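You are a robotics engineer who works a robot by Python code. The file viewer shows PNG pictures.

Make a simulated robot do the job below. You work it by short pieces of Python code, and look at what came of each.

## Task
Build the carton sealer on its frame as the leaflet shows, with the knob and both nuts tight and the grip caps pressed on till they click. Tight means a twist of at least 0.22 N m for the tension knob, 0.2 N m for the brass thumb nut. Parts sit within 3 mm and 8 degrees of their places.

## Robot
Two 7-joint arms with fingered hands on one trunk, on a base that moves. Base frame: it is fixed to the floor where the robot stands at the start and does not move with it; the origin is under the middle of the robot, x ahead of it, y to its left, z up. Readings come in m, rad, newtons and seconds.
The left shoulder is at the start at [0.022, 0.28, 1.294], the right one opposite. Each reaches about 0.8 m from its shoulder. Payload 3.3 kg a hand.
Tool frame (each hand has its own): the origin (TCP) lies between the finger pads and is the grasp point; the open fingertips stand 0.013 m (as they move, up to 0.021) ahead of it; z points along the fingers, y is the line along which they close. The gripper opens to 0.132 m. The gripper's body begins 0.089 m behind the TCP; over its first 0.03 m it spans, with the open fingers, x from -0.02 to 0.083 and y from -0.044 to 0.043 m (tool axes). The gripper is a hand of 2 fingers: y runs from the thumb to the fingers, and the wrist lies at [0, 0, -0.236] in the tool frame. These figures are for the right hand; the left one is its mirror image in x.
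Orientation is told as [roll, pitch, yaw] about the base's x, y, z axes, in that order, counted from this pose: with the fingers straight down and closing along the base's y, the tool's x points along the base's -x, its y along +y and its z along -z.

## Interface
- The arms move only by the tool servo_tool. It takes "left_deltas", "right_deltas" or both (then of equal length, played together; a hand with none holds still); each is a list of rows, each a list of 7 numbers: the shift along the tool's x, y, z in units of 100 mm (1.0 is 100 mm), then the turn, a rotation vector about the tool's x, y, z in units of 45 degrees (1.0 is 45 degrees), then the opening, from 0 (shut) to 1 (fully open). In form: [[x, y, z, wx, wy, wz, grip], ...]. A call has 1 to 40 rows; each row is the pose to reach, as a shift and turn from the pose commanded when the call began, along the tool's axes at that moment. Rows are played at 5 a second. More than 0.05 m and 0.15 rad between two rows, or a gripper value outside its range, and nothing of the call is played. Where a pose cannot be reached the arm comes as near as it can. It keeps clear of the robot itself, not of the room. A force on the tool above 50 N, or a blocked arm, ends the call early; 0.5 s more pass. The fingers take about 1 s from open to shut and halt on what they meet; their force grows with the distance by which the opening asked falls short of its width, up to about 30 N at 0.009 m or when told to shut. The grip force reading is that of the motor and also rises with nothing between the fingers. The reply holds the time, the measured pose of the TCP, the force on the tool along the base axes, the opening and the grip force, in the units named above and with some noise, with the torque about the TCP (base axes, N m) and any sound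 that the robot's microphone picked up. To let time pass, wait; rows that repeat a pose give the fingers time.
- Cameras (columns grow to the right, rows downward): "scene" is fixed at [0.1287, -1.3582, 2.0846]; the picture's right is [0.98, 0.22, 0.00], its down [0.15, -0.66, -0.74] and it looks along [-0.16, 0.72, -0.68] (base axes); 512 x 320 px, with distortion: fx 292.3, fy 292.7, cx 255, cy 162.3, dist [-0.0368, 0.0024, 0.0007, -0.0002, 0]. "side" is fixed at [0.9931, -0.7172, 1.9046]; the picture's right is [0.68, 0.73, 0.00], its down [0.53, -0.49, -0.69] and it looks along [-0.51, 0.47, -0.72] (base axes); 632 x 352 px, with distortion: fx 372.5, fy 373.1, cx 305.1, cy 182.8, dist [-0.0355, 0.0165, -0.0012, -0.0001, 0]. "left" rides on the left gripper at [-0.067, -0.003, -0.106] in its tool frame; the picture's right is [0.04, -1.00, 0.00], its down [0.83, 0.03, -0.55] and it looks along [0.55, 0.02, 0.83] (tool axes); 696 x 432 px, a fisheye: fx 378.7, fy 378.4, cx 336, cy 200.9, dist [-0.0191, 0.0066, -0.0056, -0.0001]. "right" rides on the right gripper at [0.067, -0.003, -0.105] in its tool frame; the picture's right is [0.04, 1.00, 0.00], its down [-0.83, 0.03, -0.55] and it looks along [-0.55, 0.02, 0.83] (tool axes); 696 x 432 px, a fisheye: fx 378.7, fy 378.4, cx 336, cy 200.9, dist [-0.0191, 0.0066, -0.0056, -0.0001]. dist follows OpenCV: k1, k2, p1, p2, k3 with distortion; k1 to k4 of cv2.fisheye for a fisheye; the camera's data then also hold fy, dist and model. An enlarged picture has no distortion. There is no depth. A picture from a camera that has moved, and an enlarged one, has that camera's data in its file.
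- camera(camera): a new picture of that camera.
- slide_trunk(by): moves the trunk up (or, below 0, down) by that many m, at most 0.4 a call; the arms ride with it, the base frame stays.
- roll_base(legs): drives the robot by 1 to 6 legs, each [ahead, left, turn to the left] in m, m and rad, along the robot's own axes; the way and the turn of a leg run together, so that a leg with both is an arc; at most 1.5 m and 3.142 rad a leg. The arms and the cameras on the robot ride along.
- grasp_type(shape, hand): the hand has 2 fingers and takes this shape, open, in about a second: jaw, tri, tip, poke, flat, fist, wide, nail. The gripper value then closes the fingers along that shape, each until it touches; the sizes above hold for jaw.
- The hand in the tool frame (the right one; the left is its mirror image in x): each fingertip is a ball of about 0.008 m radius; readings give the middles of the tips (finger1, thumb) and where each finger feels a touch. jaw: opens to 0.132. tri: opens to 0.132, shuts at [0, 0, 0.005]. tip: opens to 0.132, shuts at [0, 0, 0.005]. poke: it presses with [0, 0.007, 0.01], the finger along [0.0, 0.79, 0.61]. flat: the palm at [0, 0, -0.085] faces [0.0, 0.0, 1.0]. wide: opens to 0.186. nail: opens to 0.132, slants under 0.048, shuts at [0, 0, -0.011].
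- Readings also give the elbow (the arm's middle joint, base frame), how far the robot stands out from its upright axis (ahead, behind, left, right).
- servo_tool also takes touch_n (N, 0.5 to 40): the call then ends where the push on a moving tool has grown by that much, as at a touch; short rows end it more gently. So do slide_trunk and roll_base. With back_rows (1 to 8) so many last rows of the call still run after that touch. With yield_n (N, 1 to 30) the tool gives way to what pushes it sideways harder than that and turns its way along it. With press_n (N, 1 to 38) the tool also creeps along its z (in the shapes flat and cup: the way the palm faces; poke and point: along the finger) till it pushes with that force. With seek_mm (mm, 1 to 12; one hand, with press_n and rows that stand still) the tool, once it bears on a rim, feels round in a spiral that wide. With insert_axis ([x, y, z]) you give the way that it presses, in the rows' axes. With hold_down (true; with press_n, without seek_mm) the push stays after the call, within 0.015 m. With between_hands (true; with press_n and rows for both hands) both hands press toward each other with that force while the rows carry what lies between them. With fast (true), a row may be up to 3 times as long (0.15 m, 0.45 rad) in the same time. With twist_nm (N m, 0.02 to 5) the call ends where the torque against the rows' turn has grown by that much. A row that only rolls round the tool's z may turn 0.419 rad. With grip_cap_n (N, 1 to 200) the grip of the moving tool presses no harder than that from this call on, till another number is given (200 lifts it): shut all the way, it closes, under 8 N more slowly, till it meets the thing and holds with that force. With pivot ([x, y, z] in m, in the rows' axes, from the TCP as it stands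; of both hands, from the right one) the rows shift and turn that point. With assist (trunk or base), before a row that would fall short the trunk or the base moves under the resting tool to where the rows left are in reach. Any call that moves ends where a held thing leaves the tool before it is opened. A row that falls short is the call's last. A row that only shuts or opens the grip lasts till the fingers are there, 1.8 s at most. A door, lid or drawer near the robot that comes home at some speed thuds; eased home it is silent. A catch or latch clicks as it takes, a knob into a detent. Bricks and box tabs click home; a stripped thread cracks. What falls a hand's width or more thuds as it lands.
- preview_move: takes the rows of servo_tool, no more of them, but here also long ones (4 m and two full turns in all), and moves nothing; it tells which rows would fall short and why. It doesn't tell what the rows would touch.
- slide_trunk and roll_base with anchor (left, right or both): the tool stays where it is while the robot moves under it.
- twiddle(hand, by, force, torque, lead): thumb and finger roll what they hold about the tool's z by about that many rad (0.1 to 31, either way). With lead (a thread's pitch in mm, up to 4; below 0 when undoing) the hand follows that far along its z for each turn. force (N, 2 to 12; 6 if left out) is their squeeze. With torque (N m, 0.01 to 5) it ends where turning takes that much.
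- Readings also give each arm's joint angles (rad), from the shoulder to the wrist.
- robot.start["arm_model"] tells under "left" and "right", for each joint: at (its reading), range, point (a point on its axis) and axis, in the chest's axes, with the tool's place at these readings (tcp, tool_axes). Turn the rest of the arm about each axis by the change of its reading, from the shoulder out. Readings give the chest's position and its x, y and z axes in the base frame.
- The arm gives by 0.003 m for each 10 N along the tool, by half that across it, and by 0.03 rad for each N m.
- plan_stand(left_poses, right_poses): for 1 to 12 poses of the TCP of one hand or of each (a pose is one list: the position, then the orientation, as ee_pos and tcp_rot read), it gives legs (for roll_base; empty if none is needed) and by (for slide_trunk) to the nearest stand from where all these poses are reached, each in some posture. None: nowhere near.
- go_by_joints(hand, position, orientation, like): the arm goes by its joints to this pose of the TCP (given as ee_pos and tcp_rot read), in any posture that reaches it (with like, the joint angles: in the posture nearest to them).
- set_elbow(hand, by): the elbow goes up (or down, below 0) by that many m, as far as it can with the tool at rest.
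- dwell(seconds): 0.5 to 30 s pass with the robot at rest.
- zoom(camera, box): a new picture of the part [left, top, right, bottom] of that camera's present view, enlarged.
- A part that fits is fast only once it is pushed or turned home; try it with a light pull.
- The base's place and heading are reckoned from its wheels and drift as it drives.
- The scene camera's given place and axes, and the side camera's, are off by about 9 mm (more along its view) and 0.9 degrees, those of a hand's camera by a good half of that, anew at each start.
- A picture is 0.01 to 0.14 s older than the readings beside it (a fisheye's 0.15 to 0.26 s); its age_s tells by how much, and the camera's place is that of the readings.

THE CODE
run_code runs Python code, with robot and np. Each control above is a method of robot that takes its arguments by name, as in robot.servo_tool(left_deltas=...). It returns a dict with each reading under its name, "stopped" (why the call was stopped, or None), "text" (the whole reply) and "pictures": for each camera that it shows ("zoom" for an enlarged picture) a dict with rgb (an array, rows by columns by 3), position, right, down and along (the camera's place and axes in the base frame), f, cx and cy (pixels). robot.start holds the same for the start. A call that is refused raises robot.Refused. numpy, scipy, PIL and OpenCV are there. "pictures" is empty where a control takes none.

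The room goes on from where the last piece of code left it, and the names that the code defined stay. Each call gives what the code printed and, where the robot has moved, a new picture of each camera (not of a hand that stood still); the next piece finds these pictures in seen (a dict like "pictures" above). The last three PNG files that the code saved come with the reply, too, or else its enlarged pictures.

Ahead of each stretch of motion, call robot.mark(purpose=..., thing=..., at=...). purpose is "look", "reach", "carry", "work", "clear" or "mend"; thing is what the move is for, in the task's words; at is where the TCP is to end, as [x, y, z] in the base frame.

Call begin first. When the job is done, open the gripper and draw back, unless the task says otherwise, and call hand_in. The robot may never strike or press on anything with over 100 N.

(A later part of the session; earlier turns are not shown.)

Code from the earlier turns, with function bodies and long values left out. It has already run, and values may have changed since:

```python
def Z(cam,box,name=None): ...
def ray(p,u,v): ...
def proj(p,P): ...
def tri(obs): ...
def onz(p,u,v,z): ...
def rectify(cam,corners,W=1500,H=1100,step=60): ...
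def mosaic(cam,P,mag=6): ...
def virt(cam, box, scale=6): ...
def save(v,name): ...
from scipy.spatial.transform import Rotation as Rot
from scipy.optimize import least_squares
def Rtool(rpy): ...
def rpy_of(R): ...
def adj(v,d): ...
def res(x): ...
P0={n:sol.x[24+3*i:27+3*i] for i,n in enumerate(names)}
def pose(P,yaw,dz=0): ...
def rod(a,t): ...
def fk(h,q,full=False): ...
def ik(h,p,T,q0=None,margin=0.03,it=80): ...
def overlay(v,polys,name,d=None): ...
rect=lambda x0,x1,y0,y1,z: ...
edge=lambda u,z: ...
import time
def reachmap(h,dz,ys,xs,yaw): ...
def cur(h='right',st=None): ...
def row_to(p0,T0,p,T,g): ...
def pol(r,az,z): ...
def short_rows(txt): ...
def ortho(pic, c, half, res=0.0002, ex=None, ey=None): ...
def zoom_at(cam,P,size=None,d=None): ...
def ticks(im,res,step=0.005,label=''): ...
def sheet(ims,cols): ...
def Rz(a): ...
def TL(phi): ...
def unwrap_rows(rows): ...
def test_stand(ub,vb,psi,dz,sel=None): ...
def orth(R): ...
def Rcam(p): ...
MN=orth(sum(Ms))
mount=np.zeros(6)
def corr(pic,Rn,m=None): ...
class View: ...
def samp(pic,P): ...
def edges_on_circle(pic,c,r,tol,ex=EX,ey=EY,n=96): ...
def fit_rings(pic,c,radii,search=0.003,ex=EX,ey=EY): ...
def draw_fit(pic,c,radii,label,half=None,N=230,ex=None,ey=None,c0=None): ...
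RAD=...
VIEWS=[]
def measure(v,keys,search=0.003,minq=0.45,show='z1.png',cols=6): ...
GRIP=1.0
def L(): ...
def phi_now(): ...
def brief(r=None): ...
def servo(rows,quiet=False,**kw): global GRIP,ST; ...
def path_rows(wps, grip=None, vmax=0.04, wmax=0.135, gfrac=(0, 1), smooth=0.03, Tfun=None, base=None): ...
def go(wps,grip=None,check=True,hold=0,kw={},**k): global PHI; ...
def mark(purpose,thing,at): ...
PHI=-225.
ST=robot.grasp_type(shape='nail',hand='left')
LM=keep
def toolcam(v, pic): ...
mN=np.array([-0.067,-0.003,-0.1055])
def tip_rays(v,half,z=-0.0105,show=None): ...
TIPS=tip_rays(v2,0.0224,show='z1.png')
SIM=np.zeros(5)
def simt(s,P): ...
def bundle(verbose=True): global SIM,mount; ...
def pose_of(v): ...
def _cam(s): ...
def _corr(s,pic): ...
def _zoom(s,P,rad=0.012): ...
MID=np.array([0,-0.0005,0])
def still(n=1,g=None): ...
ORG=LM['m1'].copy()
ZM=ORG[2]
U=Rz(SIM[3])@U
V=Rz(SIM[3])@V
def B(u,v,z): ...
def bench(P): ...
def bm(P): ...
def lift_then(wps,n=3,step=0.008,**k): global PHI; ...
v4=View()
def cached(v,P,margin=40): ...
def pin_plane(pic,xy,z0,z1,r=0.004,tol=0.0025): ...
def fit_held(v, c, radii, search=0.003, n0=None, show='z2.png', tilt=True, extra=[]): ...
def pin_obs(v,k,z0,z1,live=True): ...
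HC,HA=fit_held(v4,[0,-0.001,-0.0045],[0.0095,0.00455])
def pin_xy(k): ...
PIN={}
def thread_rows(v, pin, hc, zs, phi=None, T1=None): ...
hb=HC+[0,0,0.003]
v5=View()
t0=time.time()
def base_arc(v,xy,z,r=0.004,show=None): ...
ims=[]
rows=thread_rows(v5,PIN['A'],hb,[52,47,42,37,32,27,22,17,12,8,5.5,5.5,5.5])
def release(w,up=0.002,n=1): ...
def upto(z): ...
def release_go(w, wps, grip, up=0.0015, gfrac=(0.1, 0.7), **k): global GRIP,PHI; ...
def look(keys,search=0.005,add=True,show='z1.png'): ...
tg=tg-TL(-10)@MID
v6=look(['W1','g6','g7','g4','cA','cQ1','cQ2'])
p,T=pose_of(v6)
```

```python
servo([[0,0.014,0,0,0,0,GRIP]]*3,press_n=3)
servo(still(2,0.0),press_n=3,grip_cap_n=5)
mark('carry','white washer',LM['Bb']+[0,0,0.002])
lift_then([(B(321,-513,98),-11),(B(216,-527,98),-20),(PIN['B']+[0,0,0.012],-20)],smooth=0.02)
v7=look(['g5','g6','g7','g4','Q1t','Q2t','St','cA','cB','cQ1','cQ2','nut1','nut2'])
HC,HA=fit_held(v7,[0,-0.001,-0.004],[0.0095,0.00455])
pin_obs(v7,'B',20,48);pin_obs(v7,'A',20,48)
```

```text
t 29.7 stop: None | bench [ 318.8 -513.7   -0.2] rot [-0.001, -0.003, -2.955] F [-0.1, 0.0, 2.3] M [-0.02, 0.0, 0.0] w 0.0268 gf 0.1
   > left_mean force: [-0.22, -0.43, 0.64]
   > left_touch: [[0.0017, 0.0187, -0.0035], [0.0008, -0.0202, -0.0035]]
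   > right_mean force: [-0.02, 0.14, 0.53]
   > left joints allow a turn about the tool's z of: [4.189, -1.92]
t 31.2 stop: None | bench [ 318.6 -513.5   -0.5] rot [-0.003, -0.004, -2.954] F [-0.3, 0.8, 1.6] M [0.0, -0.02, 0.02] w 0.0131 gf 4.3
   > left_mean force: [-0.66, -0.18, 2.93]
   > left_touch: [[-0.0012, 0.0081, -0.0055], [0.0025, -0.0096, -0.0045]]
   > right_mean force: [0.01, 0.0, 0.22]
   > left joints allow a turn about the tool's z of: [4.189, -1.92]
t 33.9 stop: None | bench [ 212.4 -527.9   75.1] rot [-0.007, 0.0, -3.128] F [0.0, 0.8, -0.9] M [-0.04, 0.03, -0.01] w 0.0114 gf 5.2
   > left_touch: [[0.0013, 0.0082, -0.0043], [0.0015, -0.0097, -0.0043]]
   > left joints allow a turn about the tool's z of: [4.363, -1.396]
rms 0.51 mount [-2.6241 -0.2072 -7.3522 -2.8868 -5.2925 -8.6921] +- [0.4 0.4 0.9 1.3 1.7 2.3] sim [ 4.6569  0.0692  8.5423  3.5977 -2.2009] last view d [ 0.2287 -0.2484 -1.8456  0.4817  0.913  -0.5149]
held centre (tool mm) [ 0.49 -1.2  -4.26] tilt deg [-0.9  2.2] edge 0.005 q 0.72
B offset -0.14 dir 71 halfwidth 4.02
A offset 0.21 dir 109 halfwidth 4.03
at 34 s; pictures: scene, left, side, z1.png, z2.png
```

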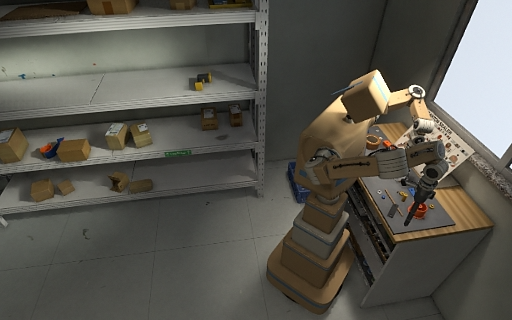

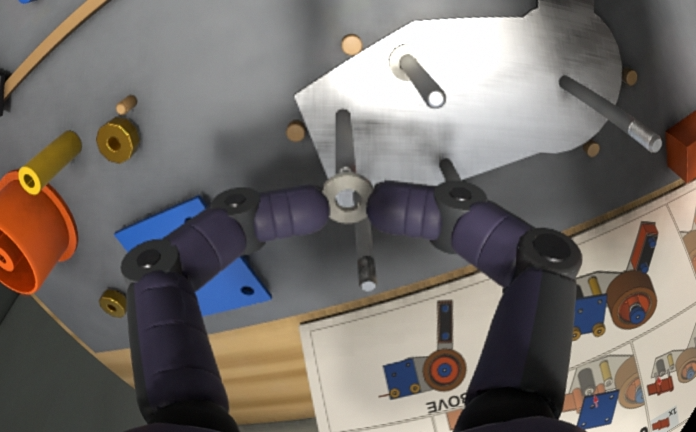

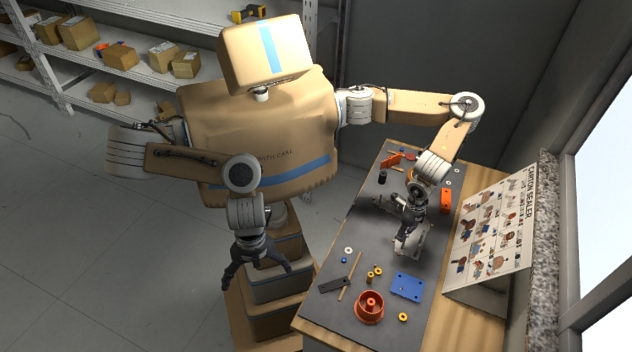

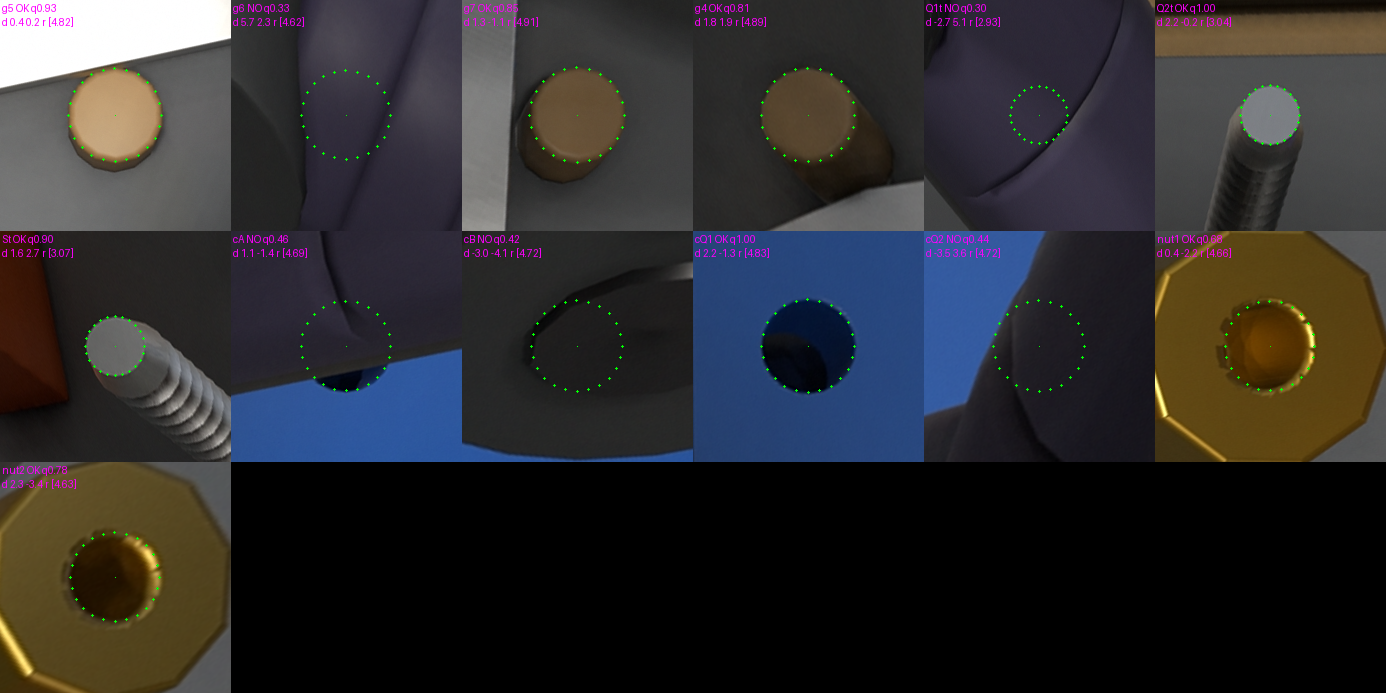

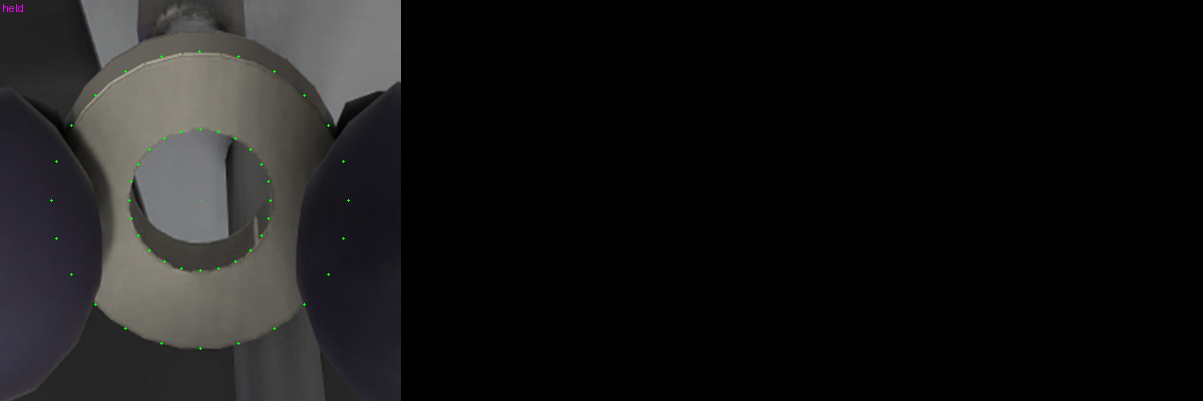

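```python
from scipy.sparse import csr_matrix
SIGP=0.0009
def bundle(verbose=True):
    global mount,SIM,ORG,ZM
    ks=sorted({k for v in VIEWS for k in v.obs});ix={k:i for i,k in enumerate(ks)};nv=len(VIEWS);o1=11;o2=11+3*len(ks)
    J=np.array([j for j,v in enumerate(VIEWS) for k in v.obs]);I=np.array([ix[k] for v in VIEWS for k in v.obs]);D=np.array([d for v in VIEWS for d in v.obs.values()])
    RN=np.array([v.Rn for v in VIEWS]);PN=np.array([v.pn for v in VIEWS])
    pk=[k for k in ks if k in P0];pi=np.array([ix[k] for k in pk]);PP=np.array([P0[k] for k in pk])
    TT=np.array([[0,0.0218,-0.0105],[0,-0.0228,-0.0105]])
    def res(x):
        m=x[:6];P=x[o1:o2].reshape(-1,3);Rm=Rot.from_rotvec(m[3:]).as_matrix();d=x[o2:].reshape(-1,6)
        Rn=Rot.from_rotvec(d[:,3:]).as_matrix()@RN;O=PN+d[:,:3]+Rn@m[:3];Rc=Rn@Rm
        C=np.einsum('ni,nij->nj',P[I]-O[J],Rc[J]);n=np.linalg.norm(C,axis=1,keepdims=True)
        e=(C/n-D)/np.hypot(0.0004,0.00007/n);e=e/(1+np.sum(e*e,1,keepdims=True)/6)**0.35
        c=(TT-mN-MN@m[:3])@(MN@Rm)
        return np.concatenate([e.ravel(),(d/([SIGP]*3+[0.0015]*3)).ravel(),((P[pi]-simt(x[6:11],PP))/[0.0005,0.0005,0.0008]).ravel(),m[:3]/0.004,m[3:]/0.007,x[6:11]/[0.01,0.01,0.006,0.01,0.005],((c/np.linalg.norm(c,axis=1,keepdims=True)-np.array(TIPS))/0.005).ravel()])
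    x=np.concatenate([mount,SIM]+[LM[k] for k in ks]+[v.d for v in VIEWS])
    for it in range(12):
        r=res(x);Jm=np.stack([(res(x+1e-7*e)-r)/1e-7 for e in np.eye(len(x))],1);H=Jm.T@Jm
        dx=-np.linalg.solve(H,Jm.T@r);a=1
        while np.sum(res(x+a*dx)**2)>np.sum(r**2) and a>0.02: a/=2
        x=x+a*dx
        if np.abs(dx).max()<1e-5: break
    r=res(x);mount=x[:6].copy();SIM=x[6:11].copy()
    for k in P0: LM[k]=simt(SIM,P0[k])
    for k in ks: LM[k]=x[o1+3*ix[k]:o1+3*ix[k]+3].copy()
    for j,v in enumerate(VIEWS): v.d=x[o2+6*j:o2+6*j+6].copy()
    ZM=np.mean([LM[k][2] for k in('W1','W2')])-0.003;ORG=LM['m1'].copy();ORG[2]=ZM
    for k in('Q1','Q2','S'): PIN[k]=LM[k+'t'].copy()
    for k in('A','B'): PIN[k]=pattern(k)
    if verbose:
        e=np.linalg.norm(r[:3*len(I)].reshape(-1,3),axis=1)
        print('rms %.2f'%np.sqrt(np.mean(r**2)),'mount',np.round(mount*1000,1),'view d',np.round(VIEWS[-1].d*1000,1),'last obs',{k:round(float(a),1) for k,a in zip(VIEWS[-1].obs,e[J==nv-1])})
def pattern(k):
    c=lambda P:P[0]+1j*P[1]
    rot=(c(LM['Q2t'])-c(LM['Q1t']))/(c(LM['cQ2'])-c(LM['cQ1']));rot/=abs(rot)
    z=(c(LM['Q1t'])+c(LM['Q2t']))/2+rot*(c(LM['c'+k])-(c(LM['cQ1'])+c(LM['cQ2']))/2)
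    return np.array([z.real,z.imag,LM['Q1t'][2]-0.0115])
t0=time.time();bundle();print(time.time()-t0,ZM)
print({k:bm(x) for k,x in PIN.items()})
def pin_check(v,k,z0,z1):
    P=PIN[k].copy();P[2]=ZM+(z0+z1)/2000;pic=v.zoom(P,0.012)
    c,n,wd=pin_plane(pic,P,ZM+z0/1000,ZM+z1/1000);print(k,'offset',np.round((c-P)@n*1000,2),'dir',round(np.degrees(np.arctan2(n@V,n@U))),'halfwidth',round(wd*1000,2))
pin_check(v7,'B',20,48);pin_check(v7,'A',20,48)
print(bm(base_arc(v7,PIN['B'],ZM+0.0035)[0]))
HC,HA=fit_held(v7,HC,[0.0095,0.00455])
hb=HC+[0,0,0.003]
rows=thread_rows(v7,PIN['B'],hb,[70,68,66,63,60,56,51,46,41,36,31,26,21,16,12,8,5.5,5,5])
servo(rows,touch_n=2.5)
save(Z('left',[280,130,410,260]),'z1.png')
```

```text
rms 0.44 mount [-2.5 -0.1 -6.9 -2.7 -6.2 -7.1] view d [ 0.1 -0.3 -1.9  0.6  0.8 -0.6] last obs {'g5': 0.1, 'g7': 0.4, 'g4': 0.7, 'Q2t': 0.4, 'St': 0.4, 'cQ1': 0.4, 'nut1': 1.0, 'nut2': 0.1}
0.1327531337738037 0.8610958550476772
{'A': array([ 200.2, -483.7,   64. ]), 'B': array([ 216.3, -523.6,   64. ]), 'Q1': array([ 264.1, -480.4,   75.5]), 'Q2': array([ 264.4, -532.3,   75.8]), 'S': array([ 237.5, -398.3,   83.1])}
B offset -0.13 dir 71 halfwidth 3.98
A offset -0.08 dir 109 halfwidth 4.0
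[ 216.2 -523.8    3.5]
held centre (tool mm) [ 0.75 -1.2  -4.1 ] tilt deg [-1.   1.9] edge 0.005 q 0.68
now off (u,v,z) [ 1.86 -0.27 12.06]
t 38.0 stop: None | bench [ 214.6 -524.7    3.9] rot [0.004, 0.0, -3.137] F [-1.1, -1.1, 0.0] M [-0.05, 0.01, -0.03] w 0.0114 gf 4.4
   > left_touch: [[0.001, 0.0078, -0.0041], [0.0009, -0.0097, -0.004]]
   > left joints allow a turn about the tool's z of: [4.363, -1.571]
at 38 s; pictures: scene, left, side, z2.png, z1.png
```

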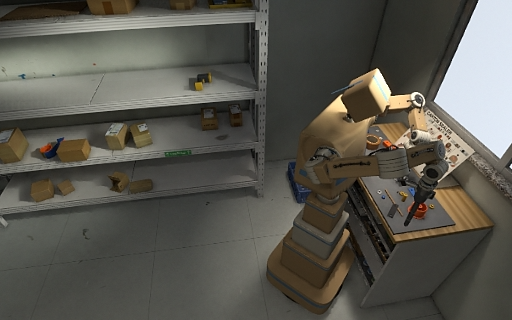

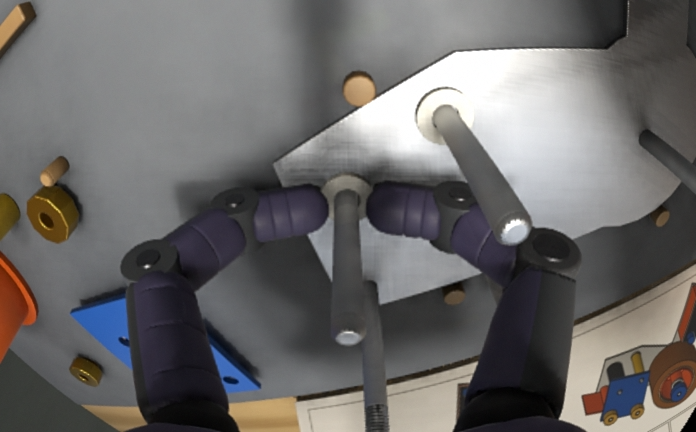

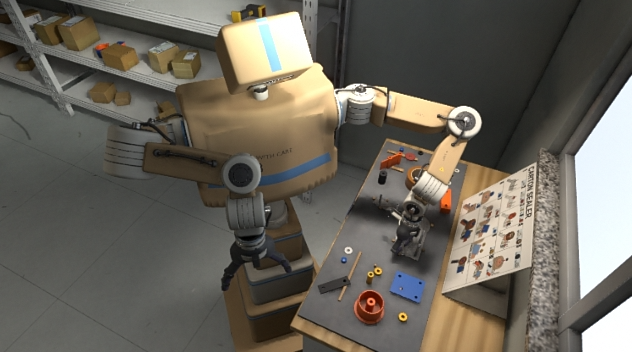

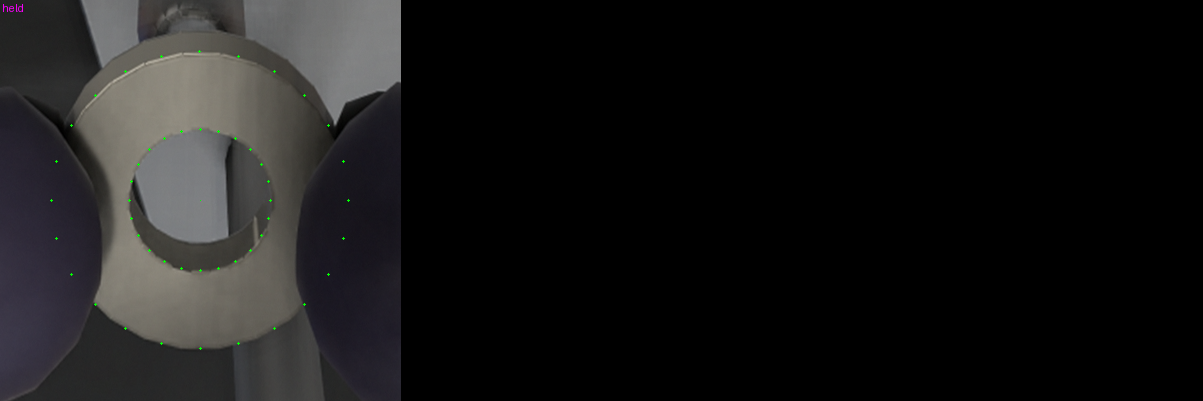

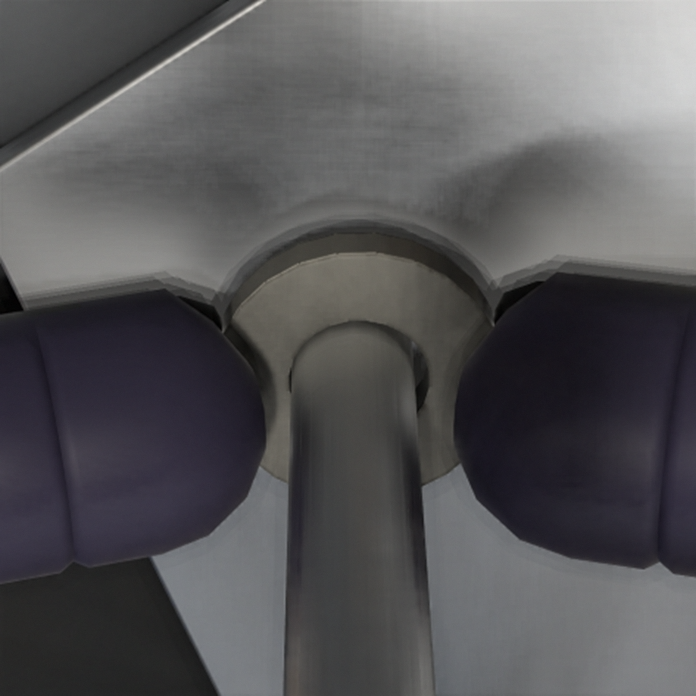

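```python
def trunk(by,**k):
    global ST
    ST=robot.slide_trunk(by=by,**k);brief()
mark('clear','white washer',upto(102))
release(0.019,0.001)
go([(upto(42),-20)],grip=0.028/0.132,gfrac=(0.3,1))
trunk(0.06)
print(ST['left_joint angles'],ST['chest position'])
mark('reach','red friction disc',LM['disc'])
go([(B(245,-330,105),-10),(B(190,-140,95),0),(LM['disc']+[0,0,0.06],0),(LM['disc']+[0,0,0.03],0)],grip=0.051/0.132,hold=1)
print(ST['left_fingertips'])
v8=look(['disc','rubber','knob','shE','shM','W3','W4','gh1','gh2','tape'])
```

```text
t 39.6 stop: None | bench [ 214.1 -524.4   41.9] rot [0.004, -0.001, -3.128] F [0.3, -0.3, 0.0] M [-0.02, 0.0, 0.03] w 0.0265 gf 0.1
   > left joints allow a turn about the tool's z of: [4.363, -1.571]
t 40.9 stop: None | bench [ 214.  -524.5  100.9] rot [0.003, -0.004, -3.126] F [0.2, 1.0, -0.4] M [0.03, 0.0, 0.02] w 0.0265 gf 0.0
[1.155, 1.162, -1.428, 2.131, -1.445, -0.267, 1.388] [0.3062, -0.2277, 1.3529]
t 44.7 stop: None | bench [125.3 -64.8  41.6] rot [-0.001, 0.002, -2.784] F [0.2, -0.4, -0.3] M [0.01, -0.04, 0.01] w 0.0501 gf 0.0
   > left joints allow a turn about the tool's z of: [3.316, -3.316]
[[0.0002, 0.0325, -0.0089], [-0.0002, -0.0348, -0.0096]]
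rms 0.46 mount [-2.4 -0.  -6.9 -2.4 -6.7 -7.3] view d [ 0.  -0.  -2.  -0.6  1.  -0.9] last obs {'knob': 0.1, 'shE': 0.3, 'shM': 0.1, 'W3': 0.1, 'W4': 0.3}
at 45 s; pictures: scene, right, left, side, z1.png
```

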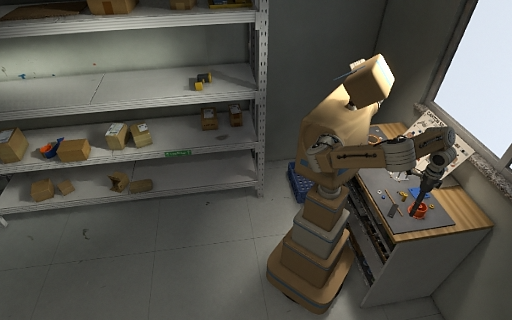

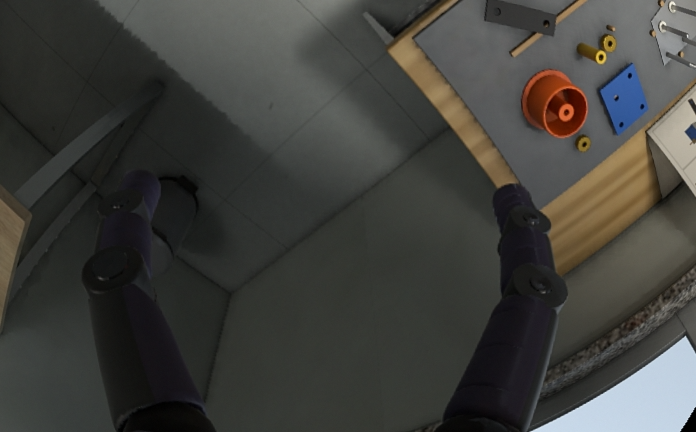

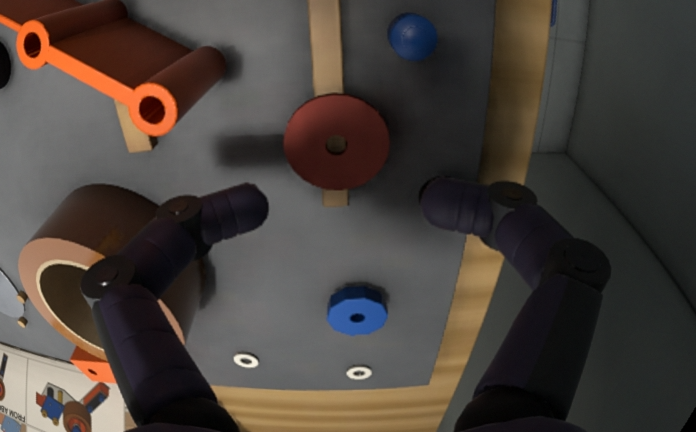

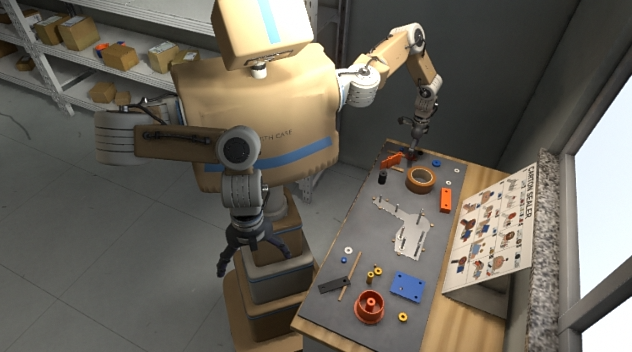

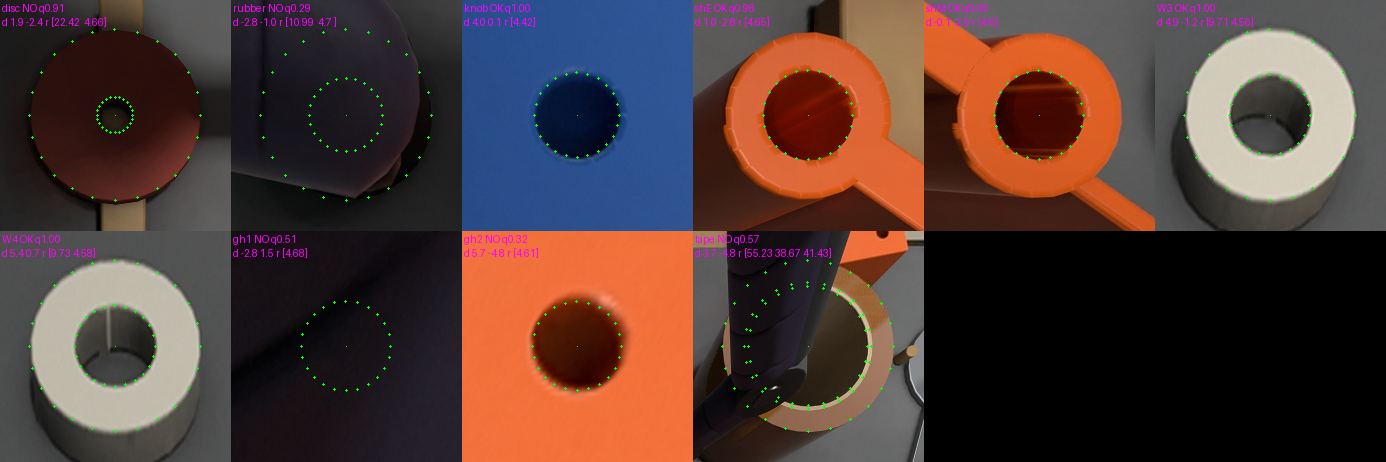

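```python
def look(keys,search=0.006,show='z1.png',v=None):
    new=v is None
    v=v or View()
    if new:
        global RADTOL
        o={}
        for k in keys:
            z=v.zoom(LM[k],max(RAD[k])+search+0.002)
            if z is None: continue
            try: c,r,q=fit_rings(z,LM[k],RAD[k],search)
            except Exception: continue
            if q>0.7 and np.all(np.abs(r/RAD[k]-1)<0.07): v.add(k,c)
        VIEWS.append(v)
        if v.obs: bundle(False)
    v.obs={};measure(v,keys,0.002,minq=0.62,show=show)
    if v.obs: bundle()
    else: VIEWS.remove(v);v.d=np.zeros(6);print('no landmarks')
    for w in VIEWS[:-2]: w.z={}
    return v
v8=look(['disc','knob','shE','shM','W3','W4','gh2','tape'],v=v8)
p,T=pose_of(v8)
print(bm(LM['disc']),T.T@(LM['disc']-p)*1000)
c,a=fit_held(v8,T.T@(LM['disc']-p),[0.0219,0.0046])
print(bm(p+T@c))
save(Z('left',[260,60,420,220]),'z3.png')
```

```text
rms 0.50 mount [-2.4  0.  -6.8 -2.3 -7.  -7.3] view d [-0.1  0.2 -1.9 -0.9  1.1 -1.6] last obs {'disc': 0.6, 'knob': 0.3, 'shE': 0.1, 'shM': 0.2, 'W3': 0.3, 'W4': 0.5, 'gh2': 0.1, 'tape': 0.2}
[122.1 -66.5  10.1] [-3.7794  2.7581 30.1652]
held centre (tool mm) [-3.73  2.87 30.36] tilt deg [ 0.1 -0.1] edge 0.03 q 0.85
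[122.1 -66.6   9.9]
at 45 s; pictures: z1.png, z2.png, z3.png
```

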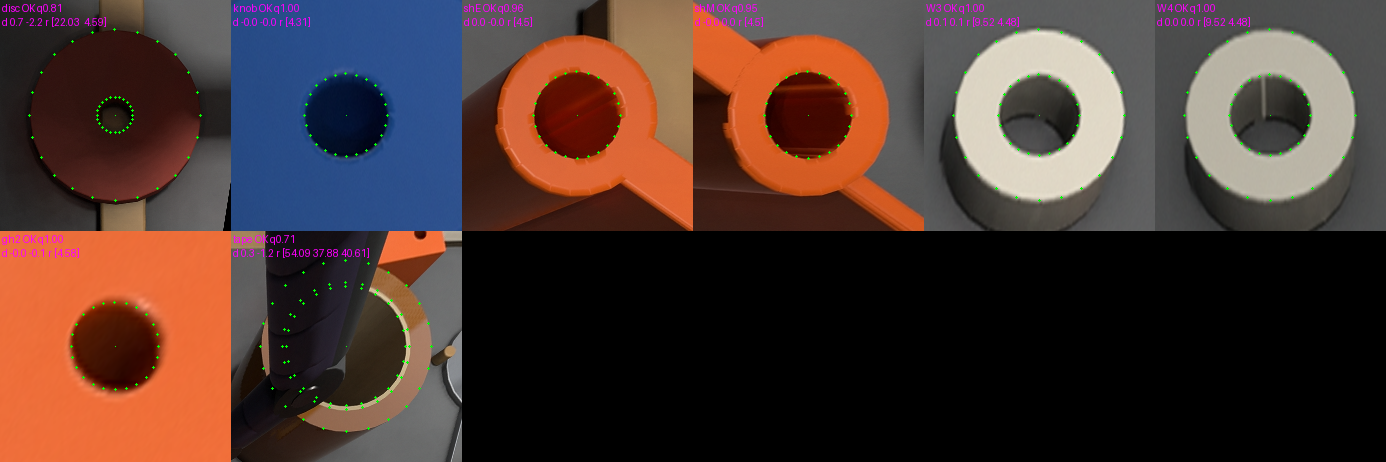

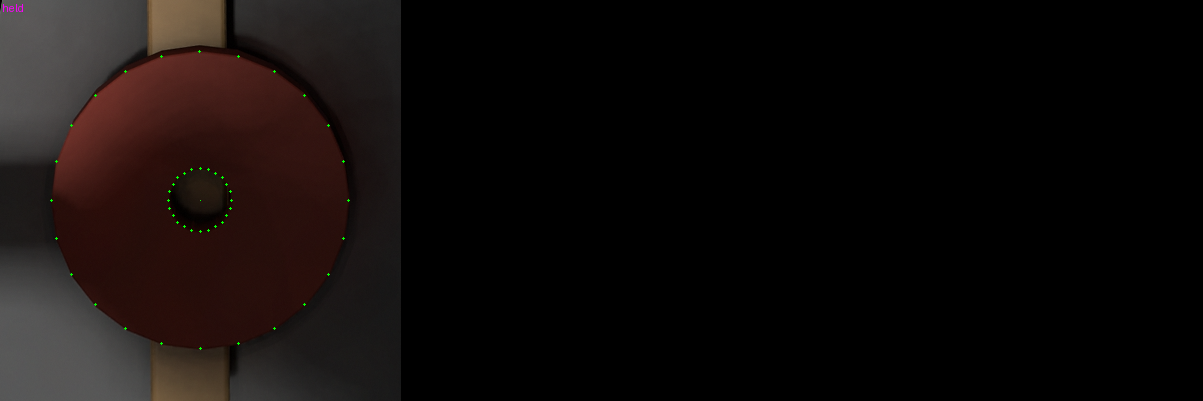

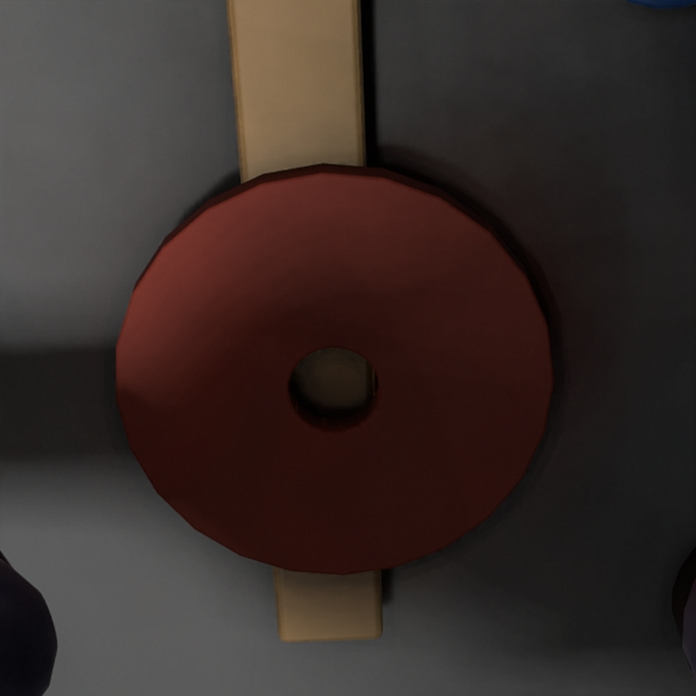

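```python
MID=np.array([0,-0.001,0])
tg=LM['disc']-TL(0)@np.array([0,-0.001,-0.0035])
go([(tg+[0,0,0.014],0),(tg,0)],base=pose_of(v8),vmax=0.012,smooth=0.004,hold=1)
v9=look(['disc','knob','shE','shM','W3','W4'])
p,T=pose_of(v9);print(T.T@(LM['disc']-p)*1000)
```

```text
t 46.1 stop: None | bench [120.7 -68.1   5.6] rot [-0.001, 0.002, -2.784] F [-0.9, -0.2, 0.0] M [0.02, -0.02, 0.0] w 0.0501 gf 0.1
   > left joints allow a turn about the tool's z of: [2.967, -3.316]
rms 0.49 mount [-2.4 -0.  -6.9 -2.5 -6.8 -7.6] view d [ 0.2  0.1 -0.1  0.1 -0.8  0.1] last obs {'disc': 0.4, 'knob': 0.2, 'shE': 0.2, 'W3': 0.2, 'W4': 0.3}
[ 0.3216 -0.3515 -3.8612]
at 46 s; pictures: scene, left, side, z1.png
```

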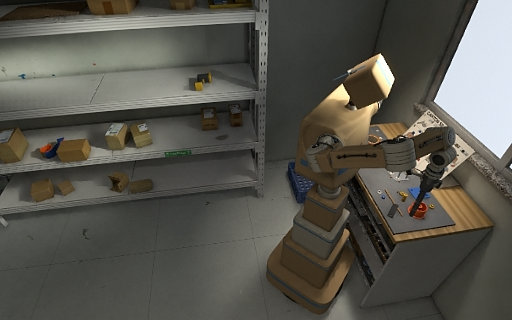

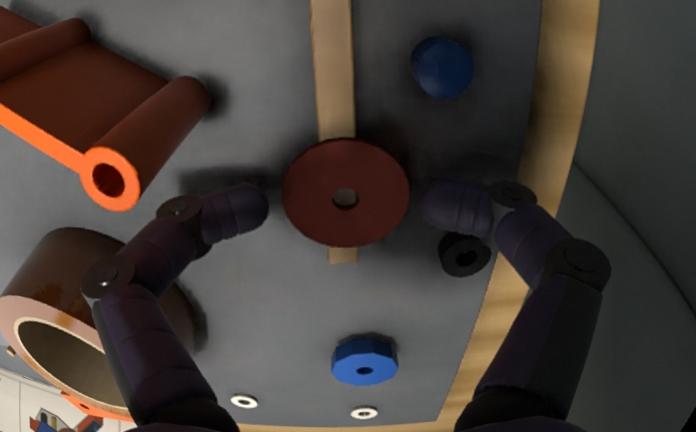

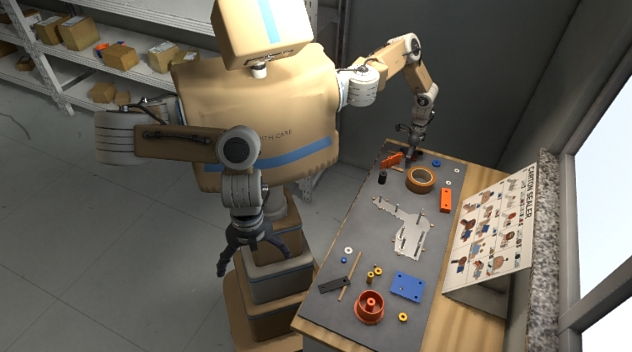

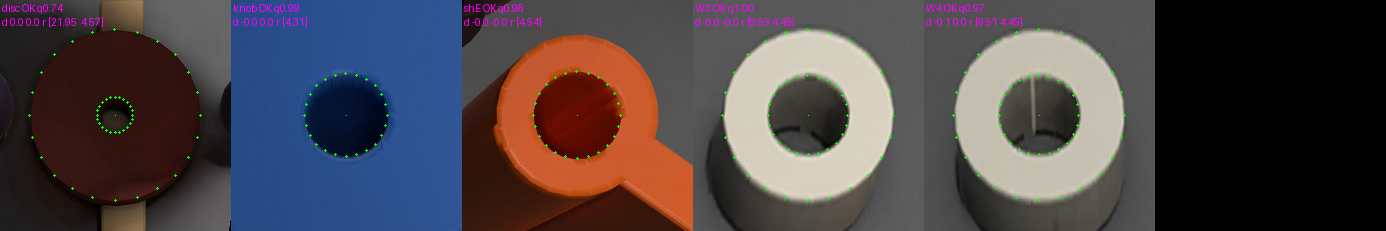

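```python
servo(still(2,0.0),grip_cap_n=5)
print(ST['left_fingertips'])
v=View();HC,HA=fit_held(v,[0.0003,-0.001,-0.0038],[0.0219,0.0046])
```

```text
t 47.3 stop: None | bench [121.2 -68.2   5.7] rot [-0.001, 0.002, -2.784] F [0.1, 0.4, 0.1] M [-0.03, -0.05, 0.0] w 0.0377 gf 4.9
   > left_mean force: [-0.34, 0.38, 0.57]
   > left_touch: [[0.0015, 0.022, -0.0038], [-0.0004, -0.0219, -0.0041]]
   > right_mean force: [0.09, 0.03, 0.2]
   > left joints allow a turn about the tool's z of: [2.967, -3.316]
[[-0.0001, 0.0259, -0.0115], [-0.0002, -0.0276, -0.011]]
held centre (tool mm) [ 0.24  0.05 -4.19] tilt deg [ 0.4 -0.2] edge 0.008 q 0.72
at 47 s; pictures: scene, left, side, z2.png
```

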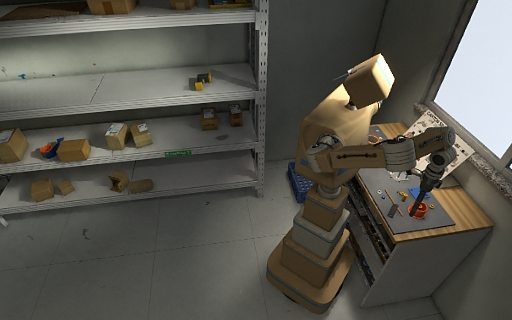

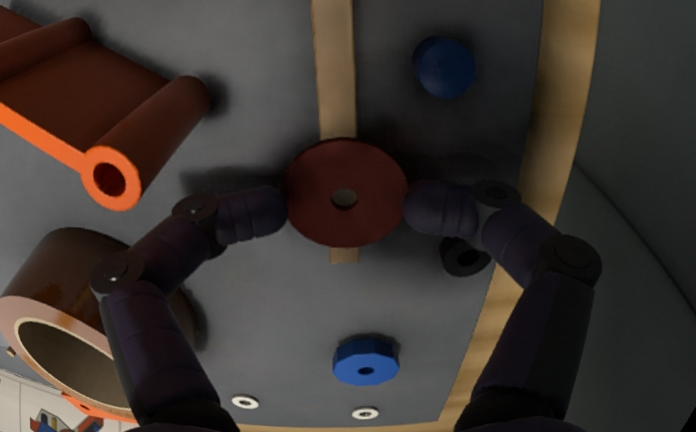

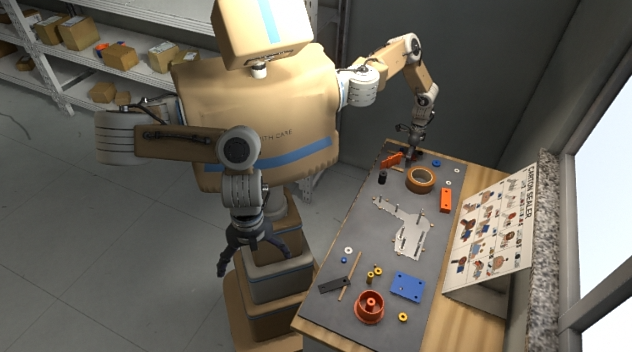

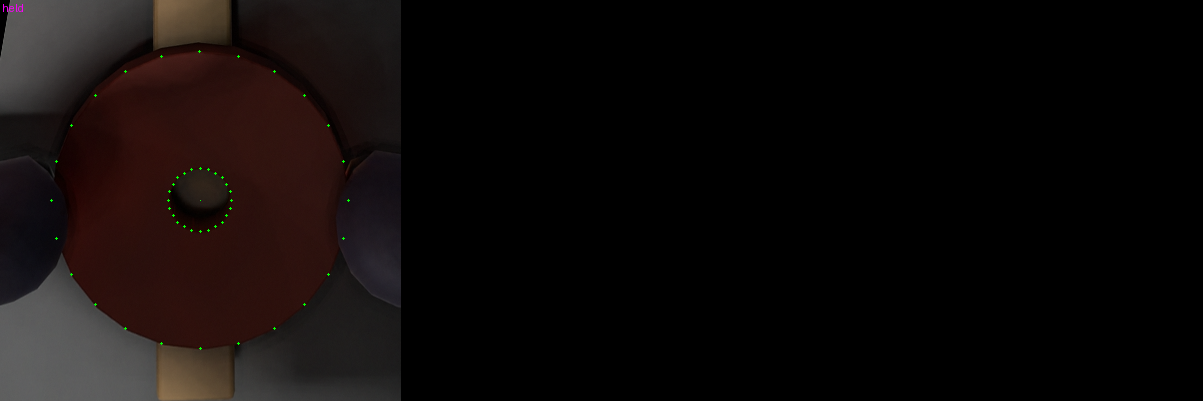

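```python
mark('carry','red friction disc',LM['Sb']+[0,0,0.002])
lift_then([(B(125,-68,80),0),(B(200,-170,100),-10),(B(245,-320,104),-35),(PIN['S']+[0,0,0.014],-45)])
FR=['g0','g1','g2','g3','g4','g5','g6','g7','Q1t','Q2t','St']
v10=look(FR+['cA','cB','cQ1','cQ2','gh1','gh2','steel'])
HC,HA=fit_held(v10,HC,[0.0219,0.0046])
pin_check(v10,'S',15,45)
```

```text
t 51.2 stop: None | bench [ 238.2 -397.    97.2] rot [-0.002, 0.001, 2.719] F [-0.2, -0.5, 0.3] M [-0.04, 0.02, -0.02] w 0.037 gf 5.0
   > left_touch: [[0.001, 0.0226, -0.0035], [-0.0003, -0.0211, -0.0046]]
   > left joints allow a turn about the tool's z of: [3.491, -2.443]
rms 0.48 mount [-2.5 -0.  -7.  -2.4 -6.7 -7.4] view d [-0.5  0.6  0.2 -0.2  0.  -0.4] last obs {'g3': 0.4, 'g5': 0.4, 'g6': 0.1, 'Q1t': 0.3, 'Q2t': 0.4, 'cQ1': 0.5, 'cQ2': 0.4, 'gh2': 0.1, 'steel': 0.4}
held centre (tool mm) [ 0.28  0.7  -3.57] tilt deg [ 1.2 -0.5] edge 0.02 q 0.83
S offset -0.22 dir 43 halfwidth 3.98
at 51 s; pictures: scene, left, side, z1.png, z2.png
```

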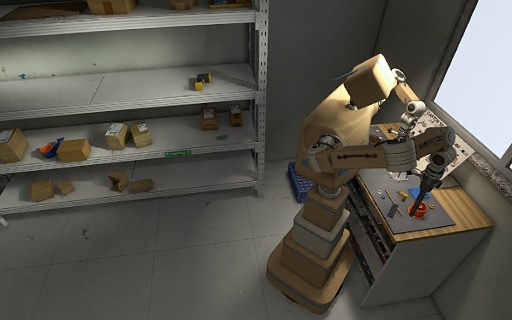

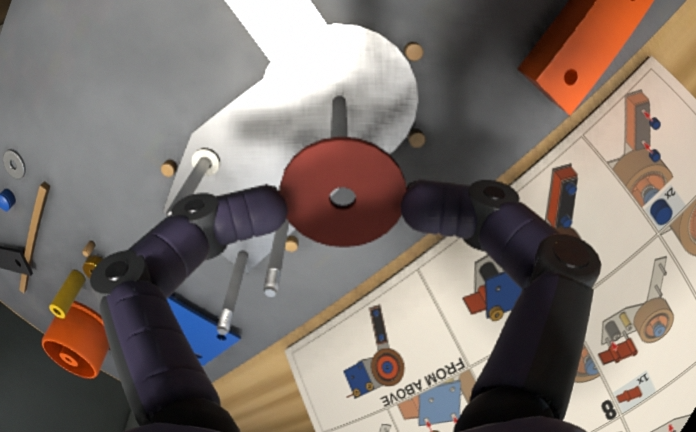

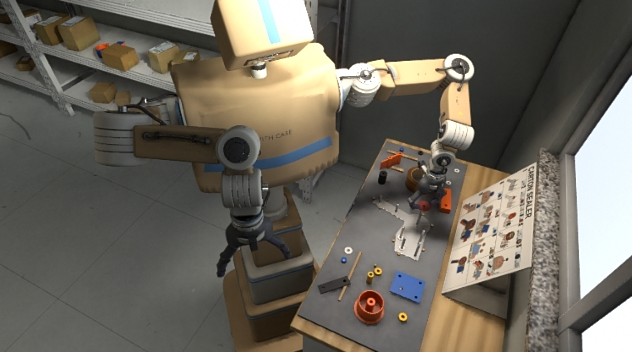

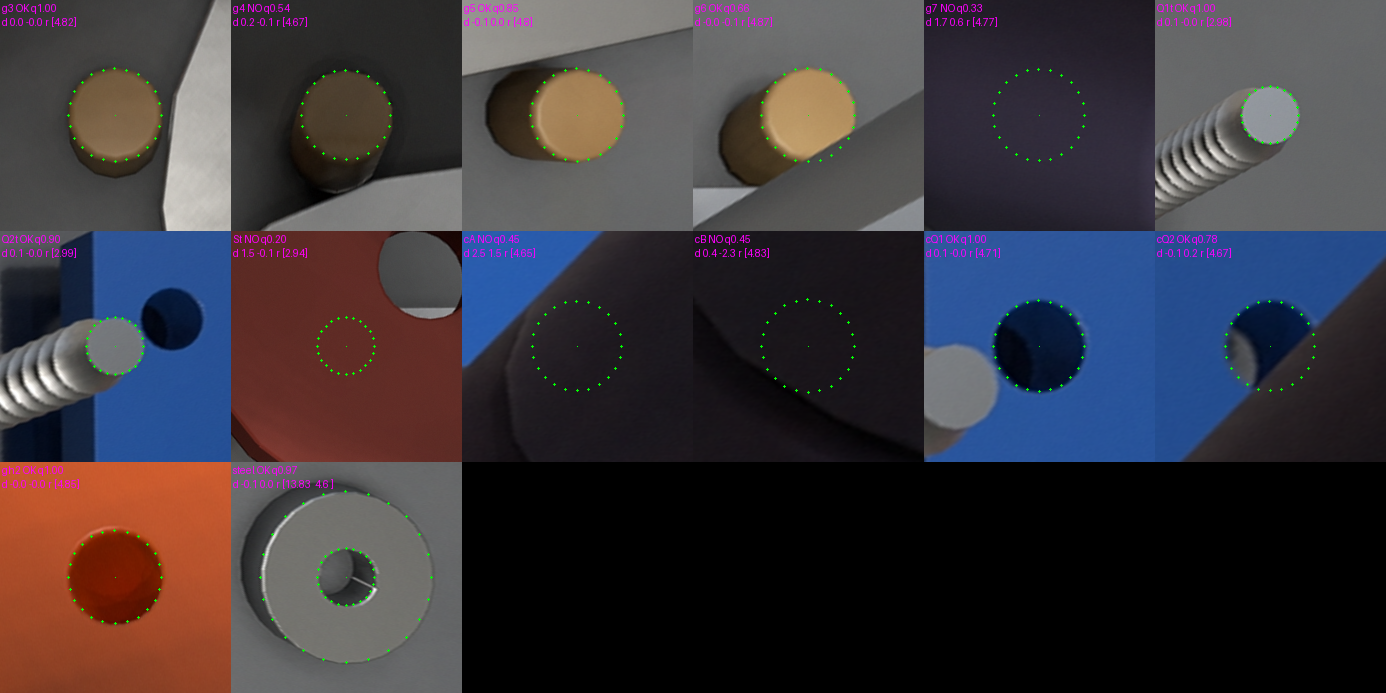

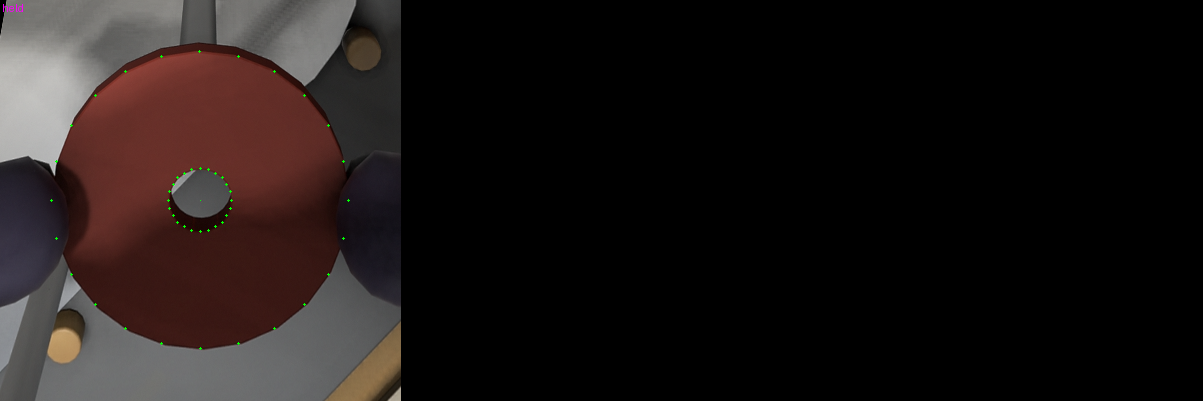

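```python
hb=HC+[0,0,0.003]
rows=thread_rows(v10,PIN['S'],hb,[90,87,85,82,79,75,70,60,50,40,30,20,12,8,5.5,4.5,4.5])
servo(rows,touch_n=2.5)
save(Z('left',[250,110,440,300]),'z1.png')
```

```text
now off (u,v,z) [ 1.18  0.   15.46]
t 56.0 stop: None | bench [ 237.2 -396.1    4.9] rot [-0.002, 0.001, 2.719] F [0.6, 0.6, 0.2] M [-0.02, 0.02, 0.02] w 0.0368 gf 4.8
   > left_touch: [[0.001, 0.0227, -0.0031], [0.0005, -0.0223, -0.0041]]
   > left joints allow a turn about the tool's z of: [3.316, -2.618]
at 56 s; pictures: scene, left, side, z1.png
```

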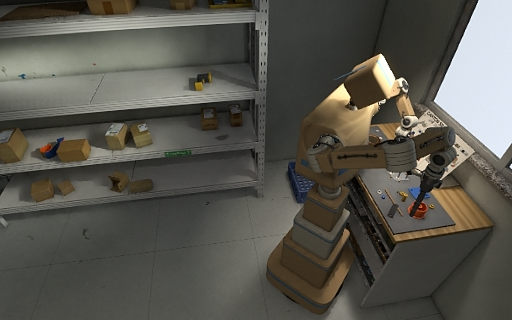

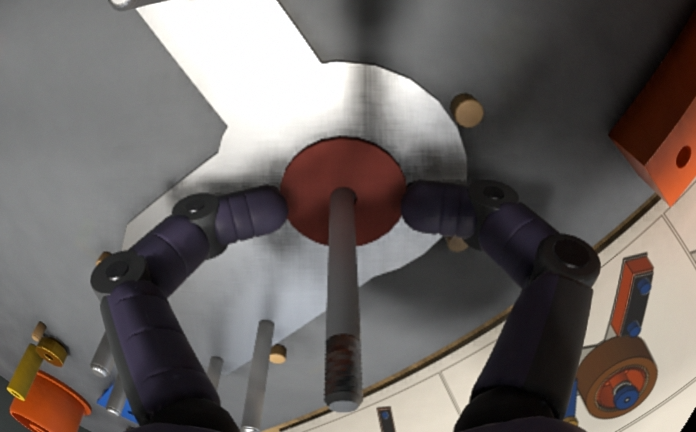

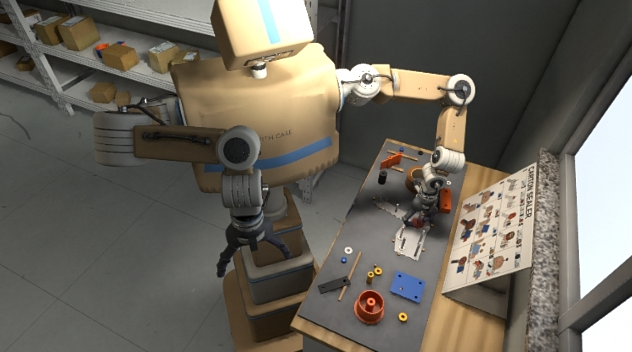

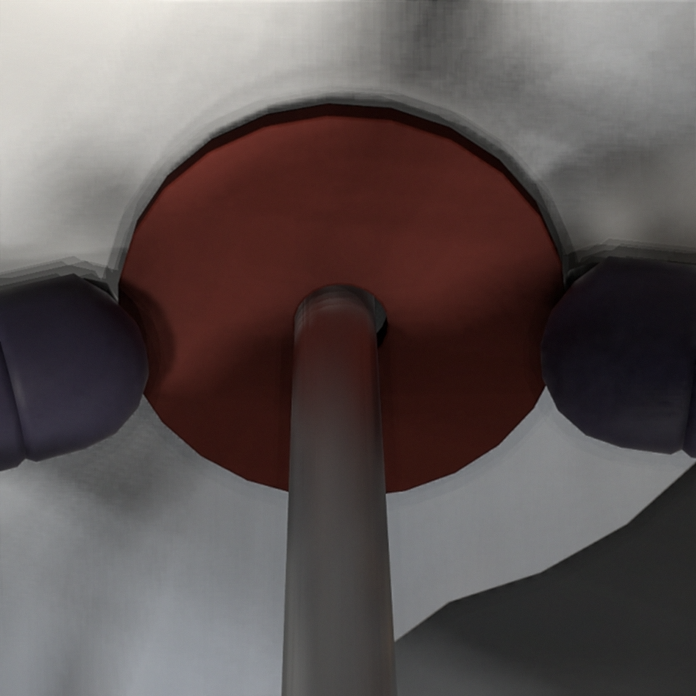

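```python
mark('clear','red friction disc',upto(108))
release(0.047,0.001)
go([(upto(108),-45)])
mark('reach','black roller',LM['blk']-[0,0,0.012])
ST=robot.grasp_type(shape='jaw',hand='left');GRIP=1.0;print(ST['left_fingertips'],ST['left_joint angles'])
def pv(wps,dz=0,label=''):
    p0,T0=L();rows=[];last=PHI;lp=p0;idx=[]
    for p,phi in wps:
        p=np.asarray(p)-[0,0,dz];n=max(1,int(np.ceil(abs(phi-last)/80)))
        for k in range(1,n+1): rows.append(row_to(p0,T0,lp+(p-lp)*k/n,TL(last+(phi-last)*k/n),0.3))
        last=phi;lp=p;idx.append(len(rows))
    t=robot.preview_move(left_deltas=unwrap_rows(rows))['text'].split('\n')[0]
    print(label,dz,idx,t.replace('left hand would fall short','').replace('(1 is at the shoulder)','').split('with assist')[0])
print(bm(LM['blk']))
for dz in(0,0.03):
  for f in(0,-45,45):
    pv([(B(200,-300,100),(f-45)/2),(B(60,-254,80),f),(B(60,-254,37),f),(B(60,-254,50),f),(B(130,-280,85),f),(B(195,-350,125),-20),(B(216,-524,125),-20),(B(216,-524,44),-20)],dz,'phi %d'%f)
```

```text
t 58.4 stop: None | bench [ 236.8 -395.3  107.6] rot [0.0, 0.002, 2.71] F [0.4, 0.0, -0.1] M [-0.02, 0.03, 0.01] w 0.0479 gf 0.1
   > left joints allow a turn about the tool's z of: [3.491, -2.443]
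[[0.0005, 0.0736, 0.0048], [0.0007, -0.073, 0.0048]] [1.073, 1.625, -1.485, 2.162, -1.204, -0.208, 0.503]
[  58.9 -253.3   48. ]
phi 0 0 [1, 2, 3, 4, 5, 6, 7, 8] every row is in reach
phi -45 0 [1, 2, 3, 4, 5, 6, 7, 8] every row is in reach
phi 45 0 [1, 2, 3, 4, 5, 6, 7, 8] every row is in reach
phi 0 0.03 [1, 2, 3, 4, 5, 6, 7, 8] every row is in reach
phi -45 0.03 [1, 2, 3, 4, 5, 6, 7, 8] every row is in reach
phi 45 0.03 [1, 2, 3, 4, 5, 6, 7, 8] every row is in reach
at 59 s; pictures: scene, left, side
```

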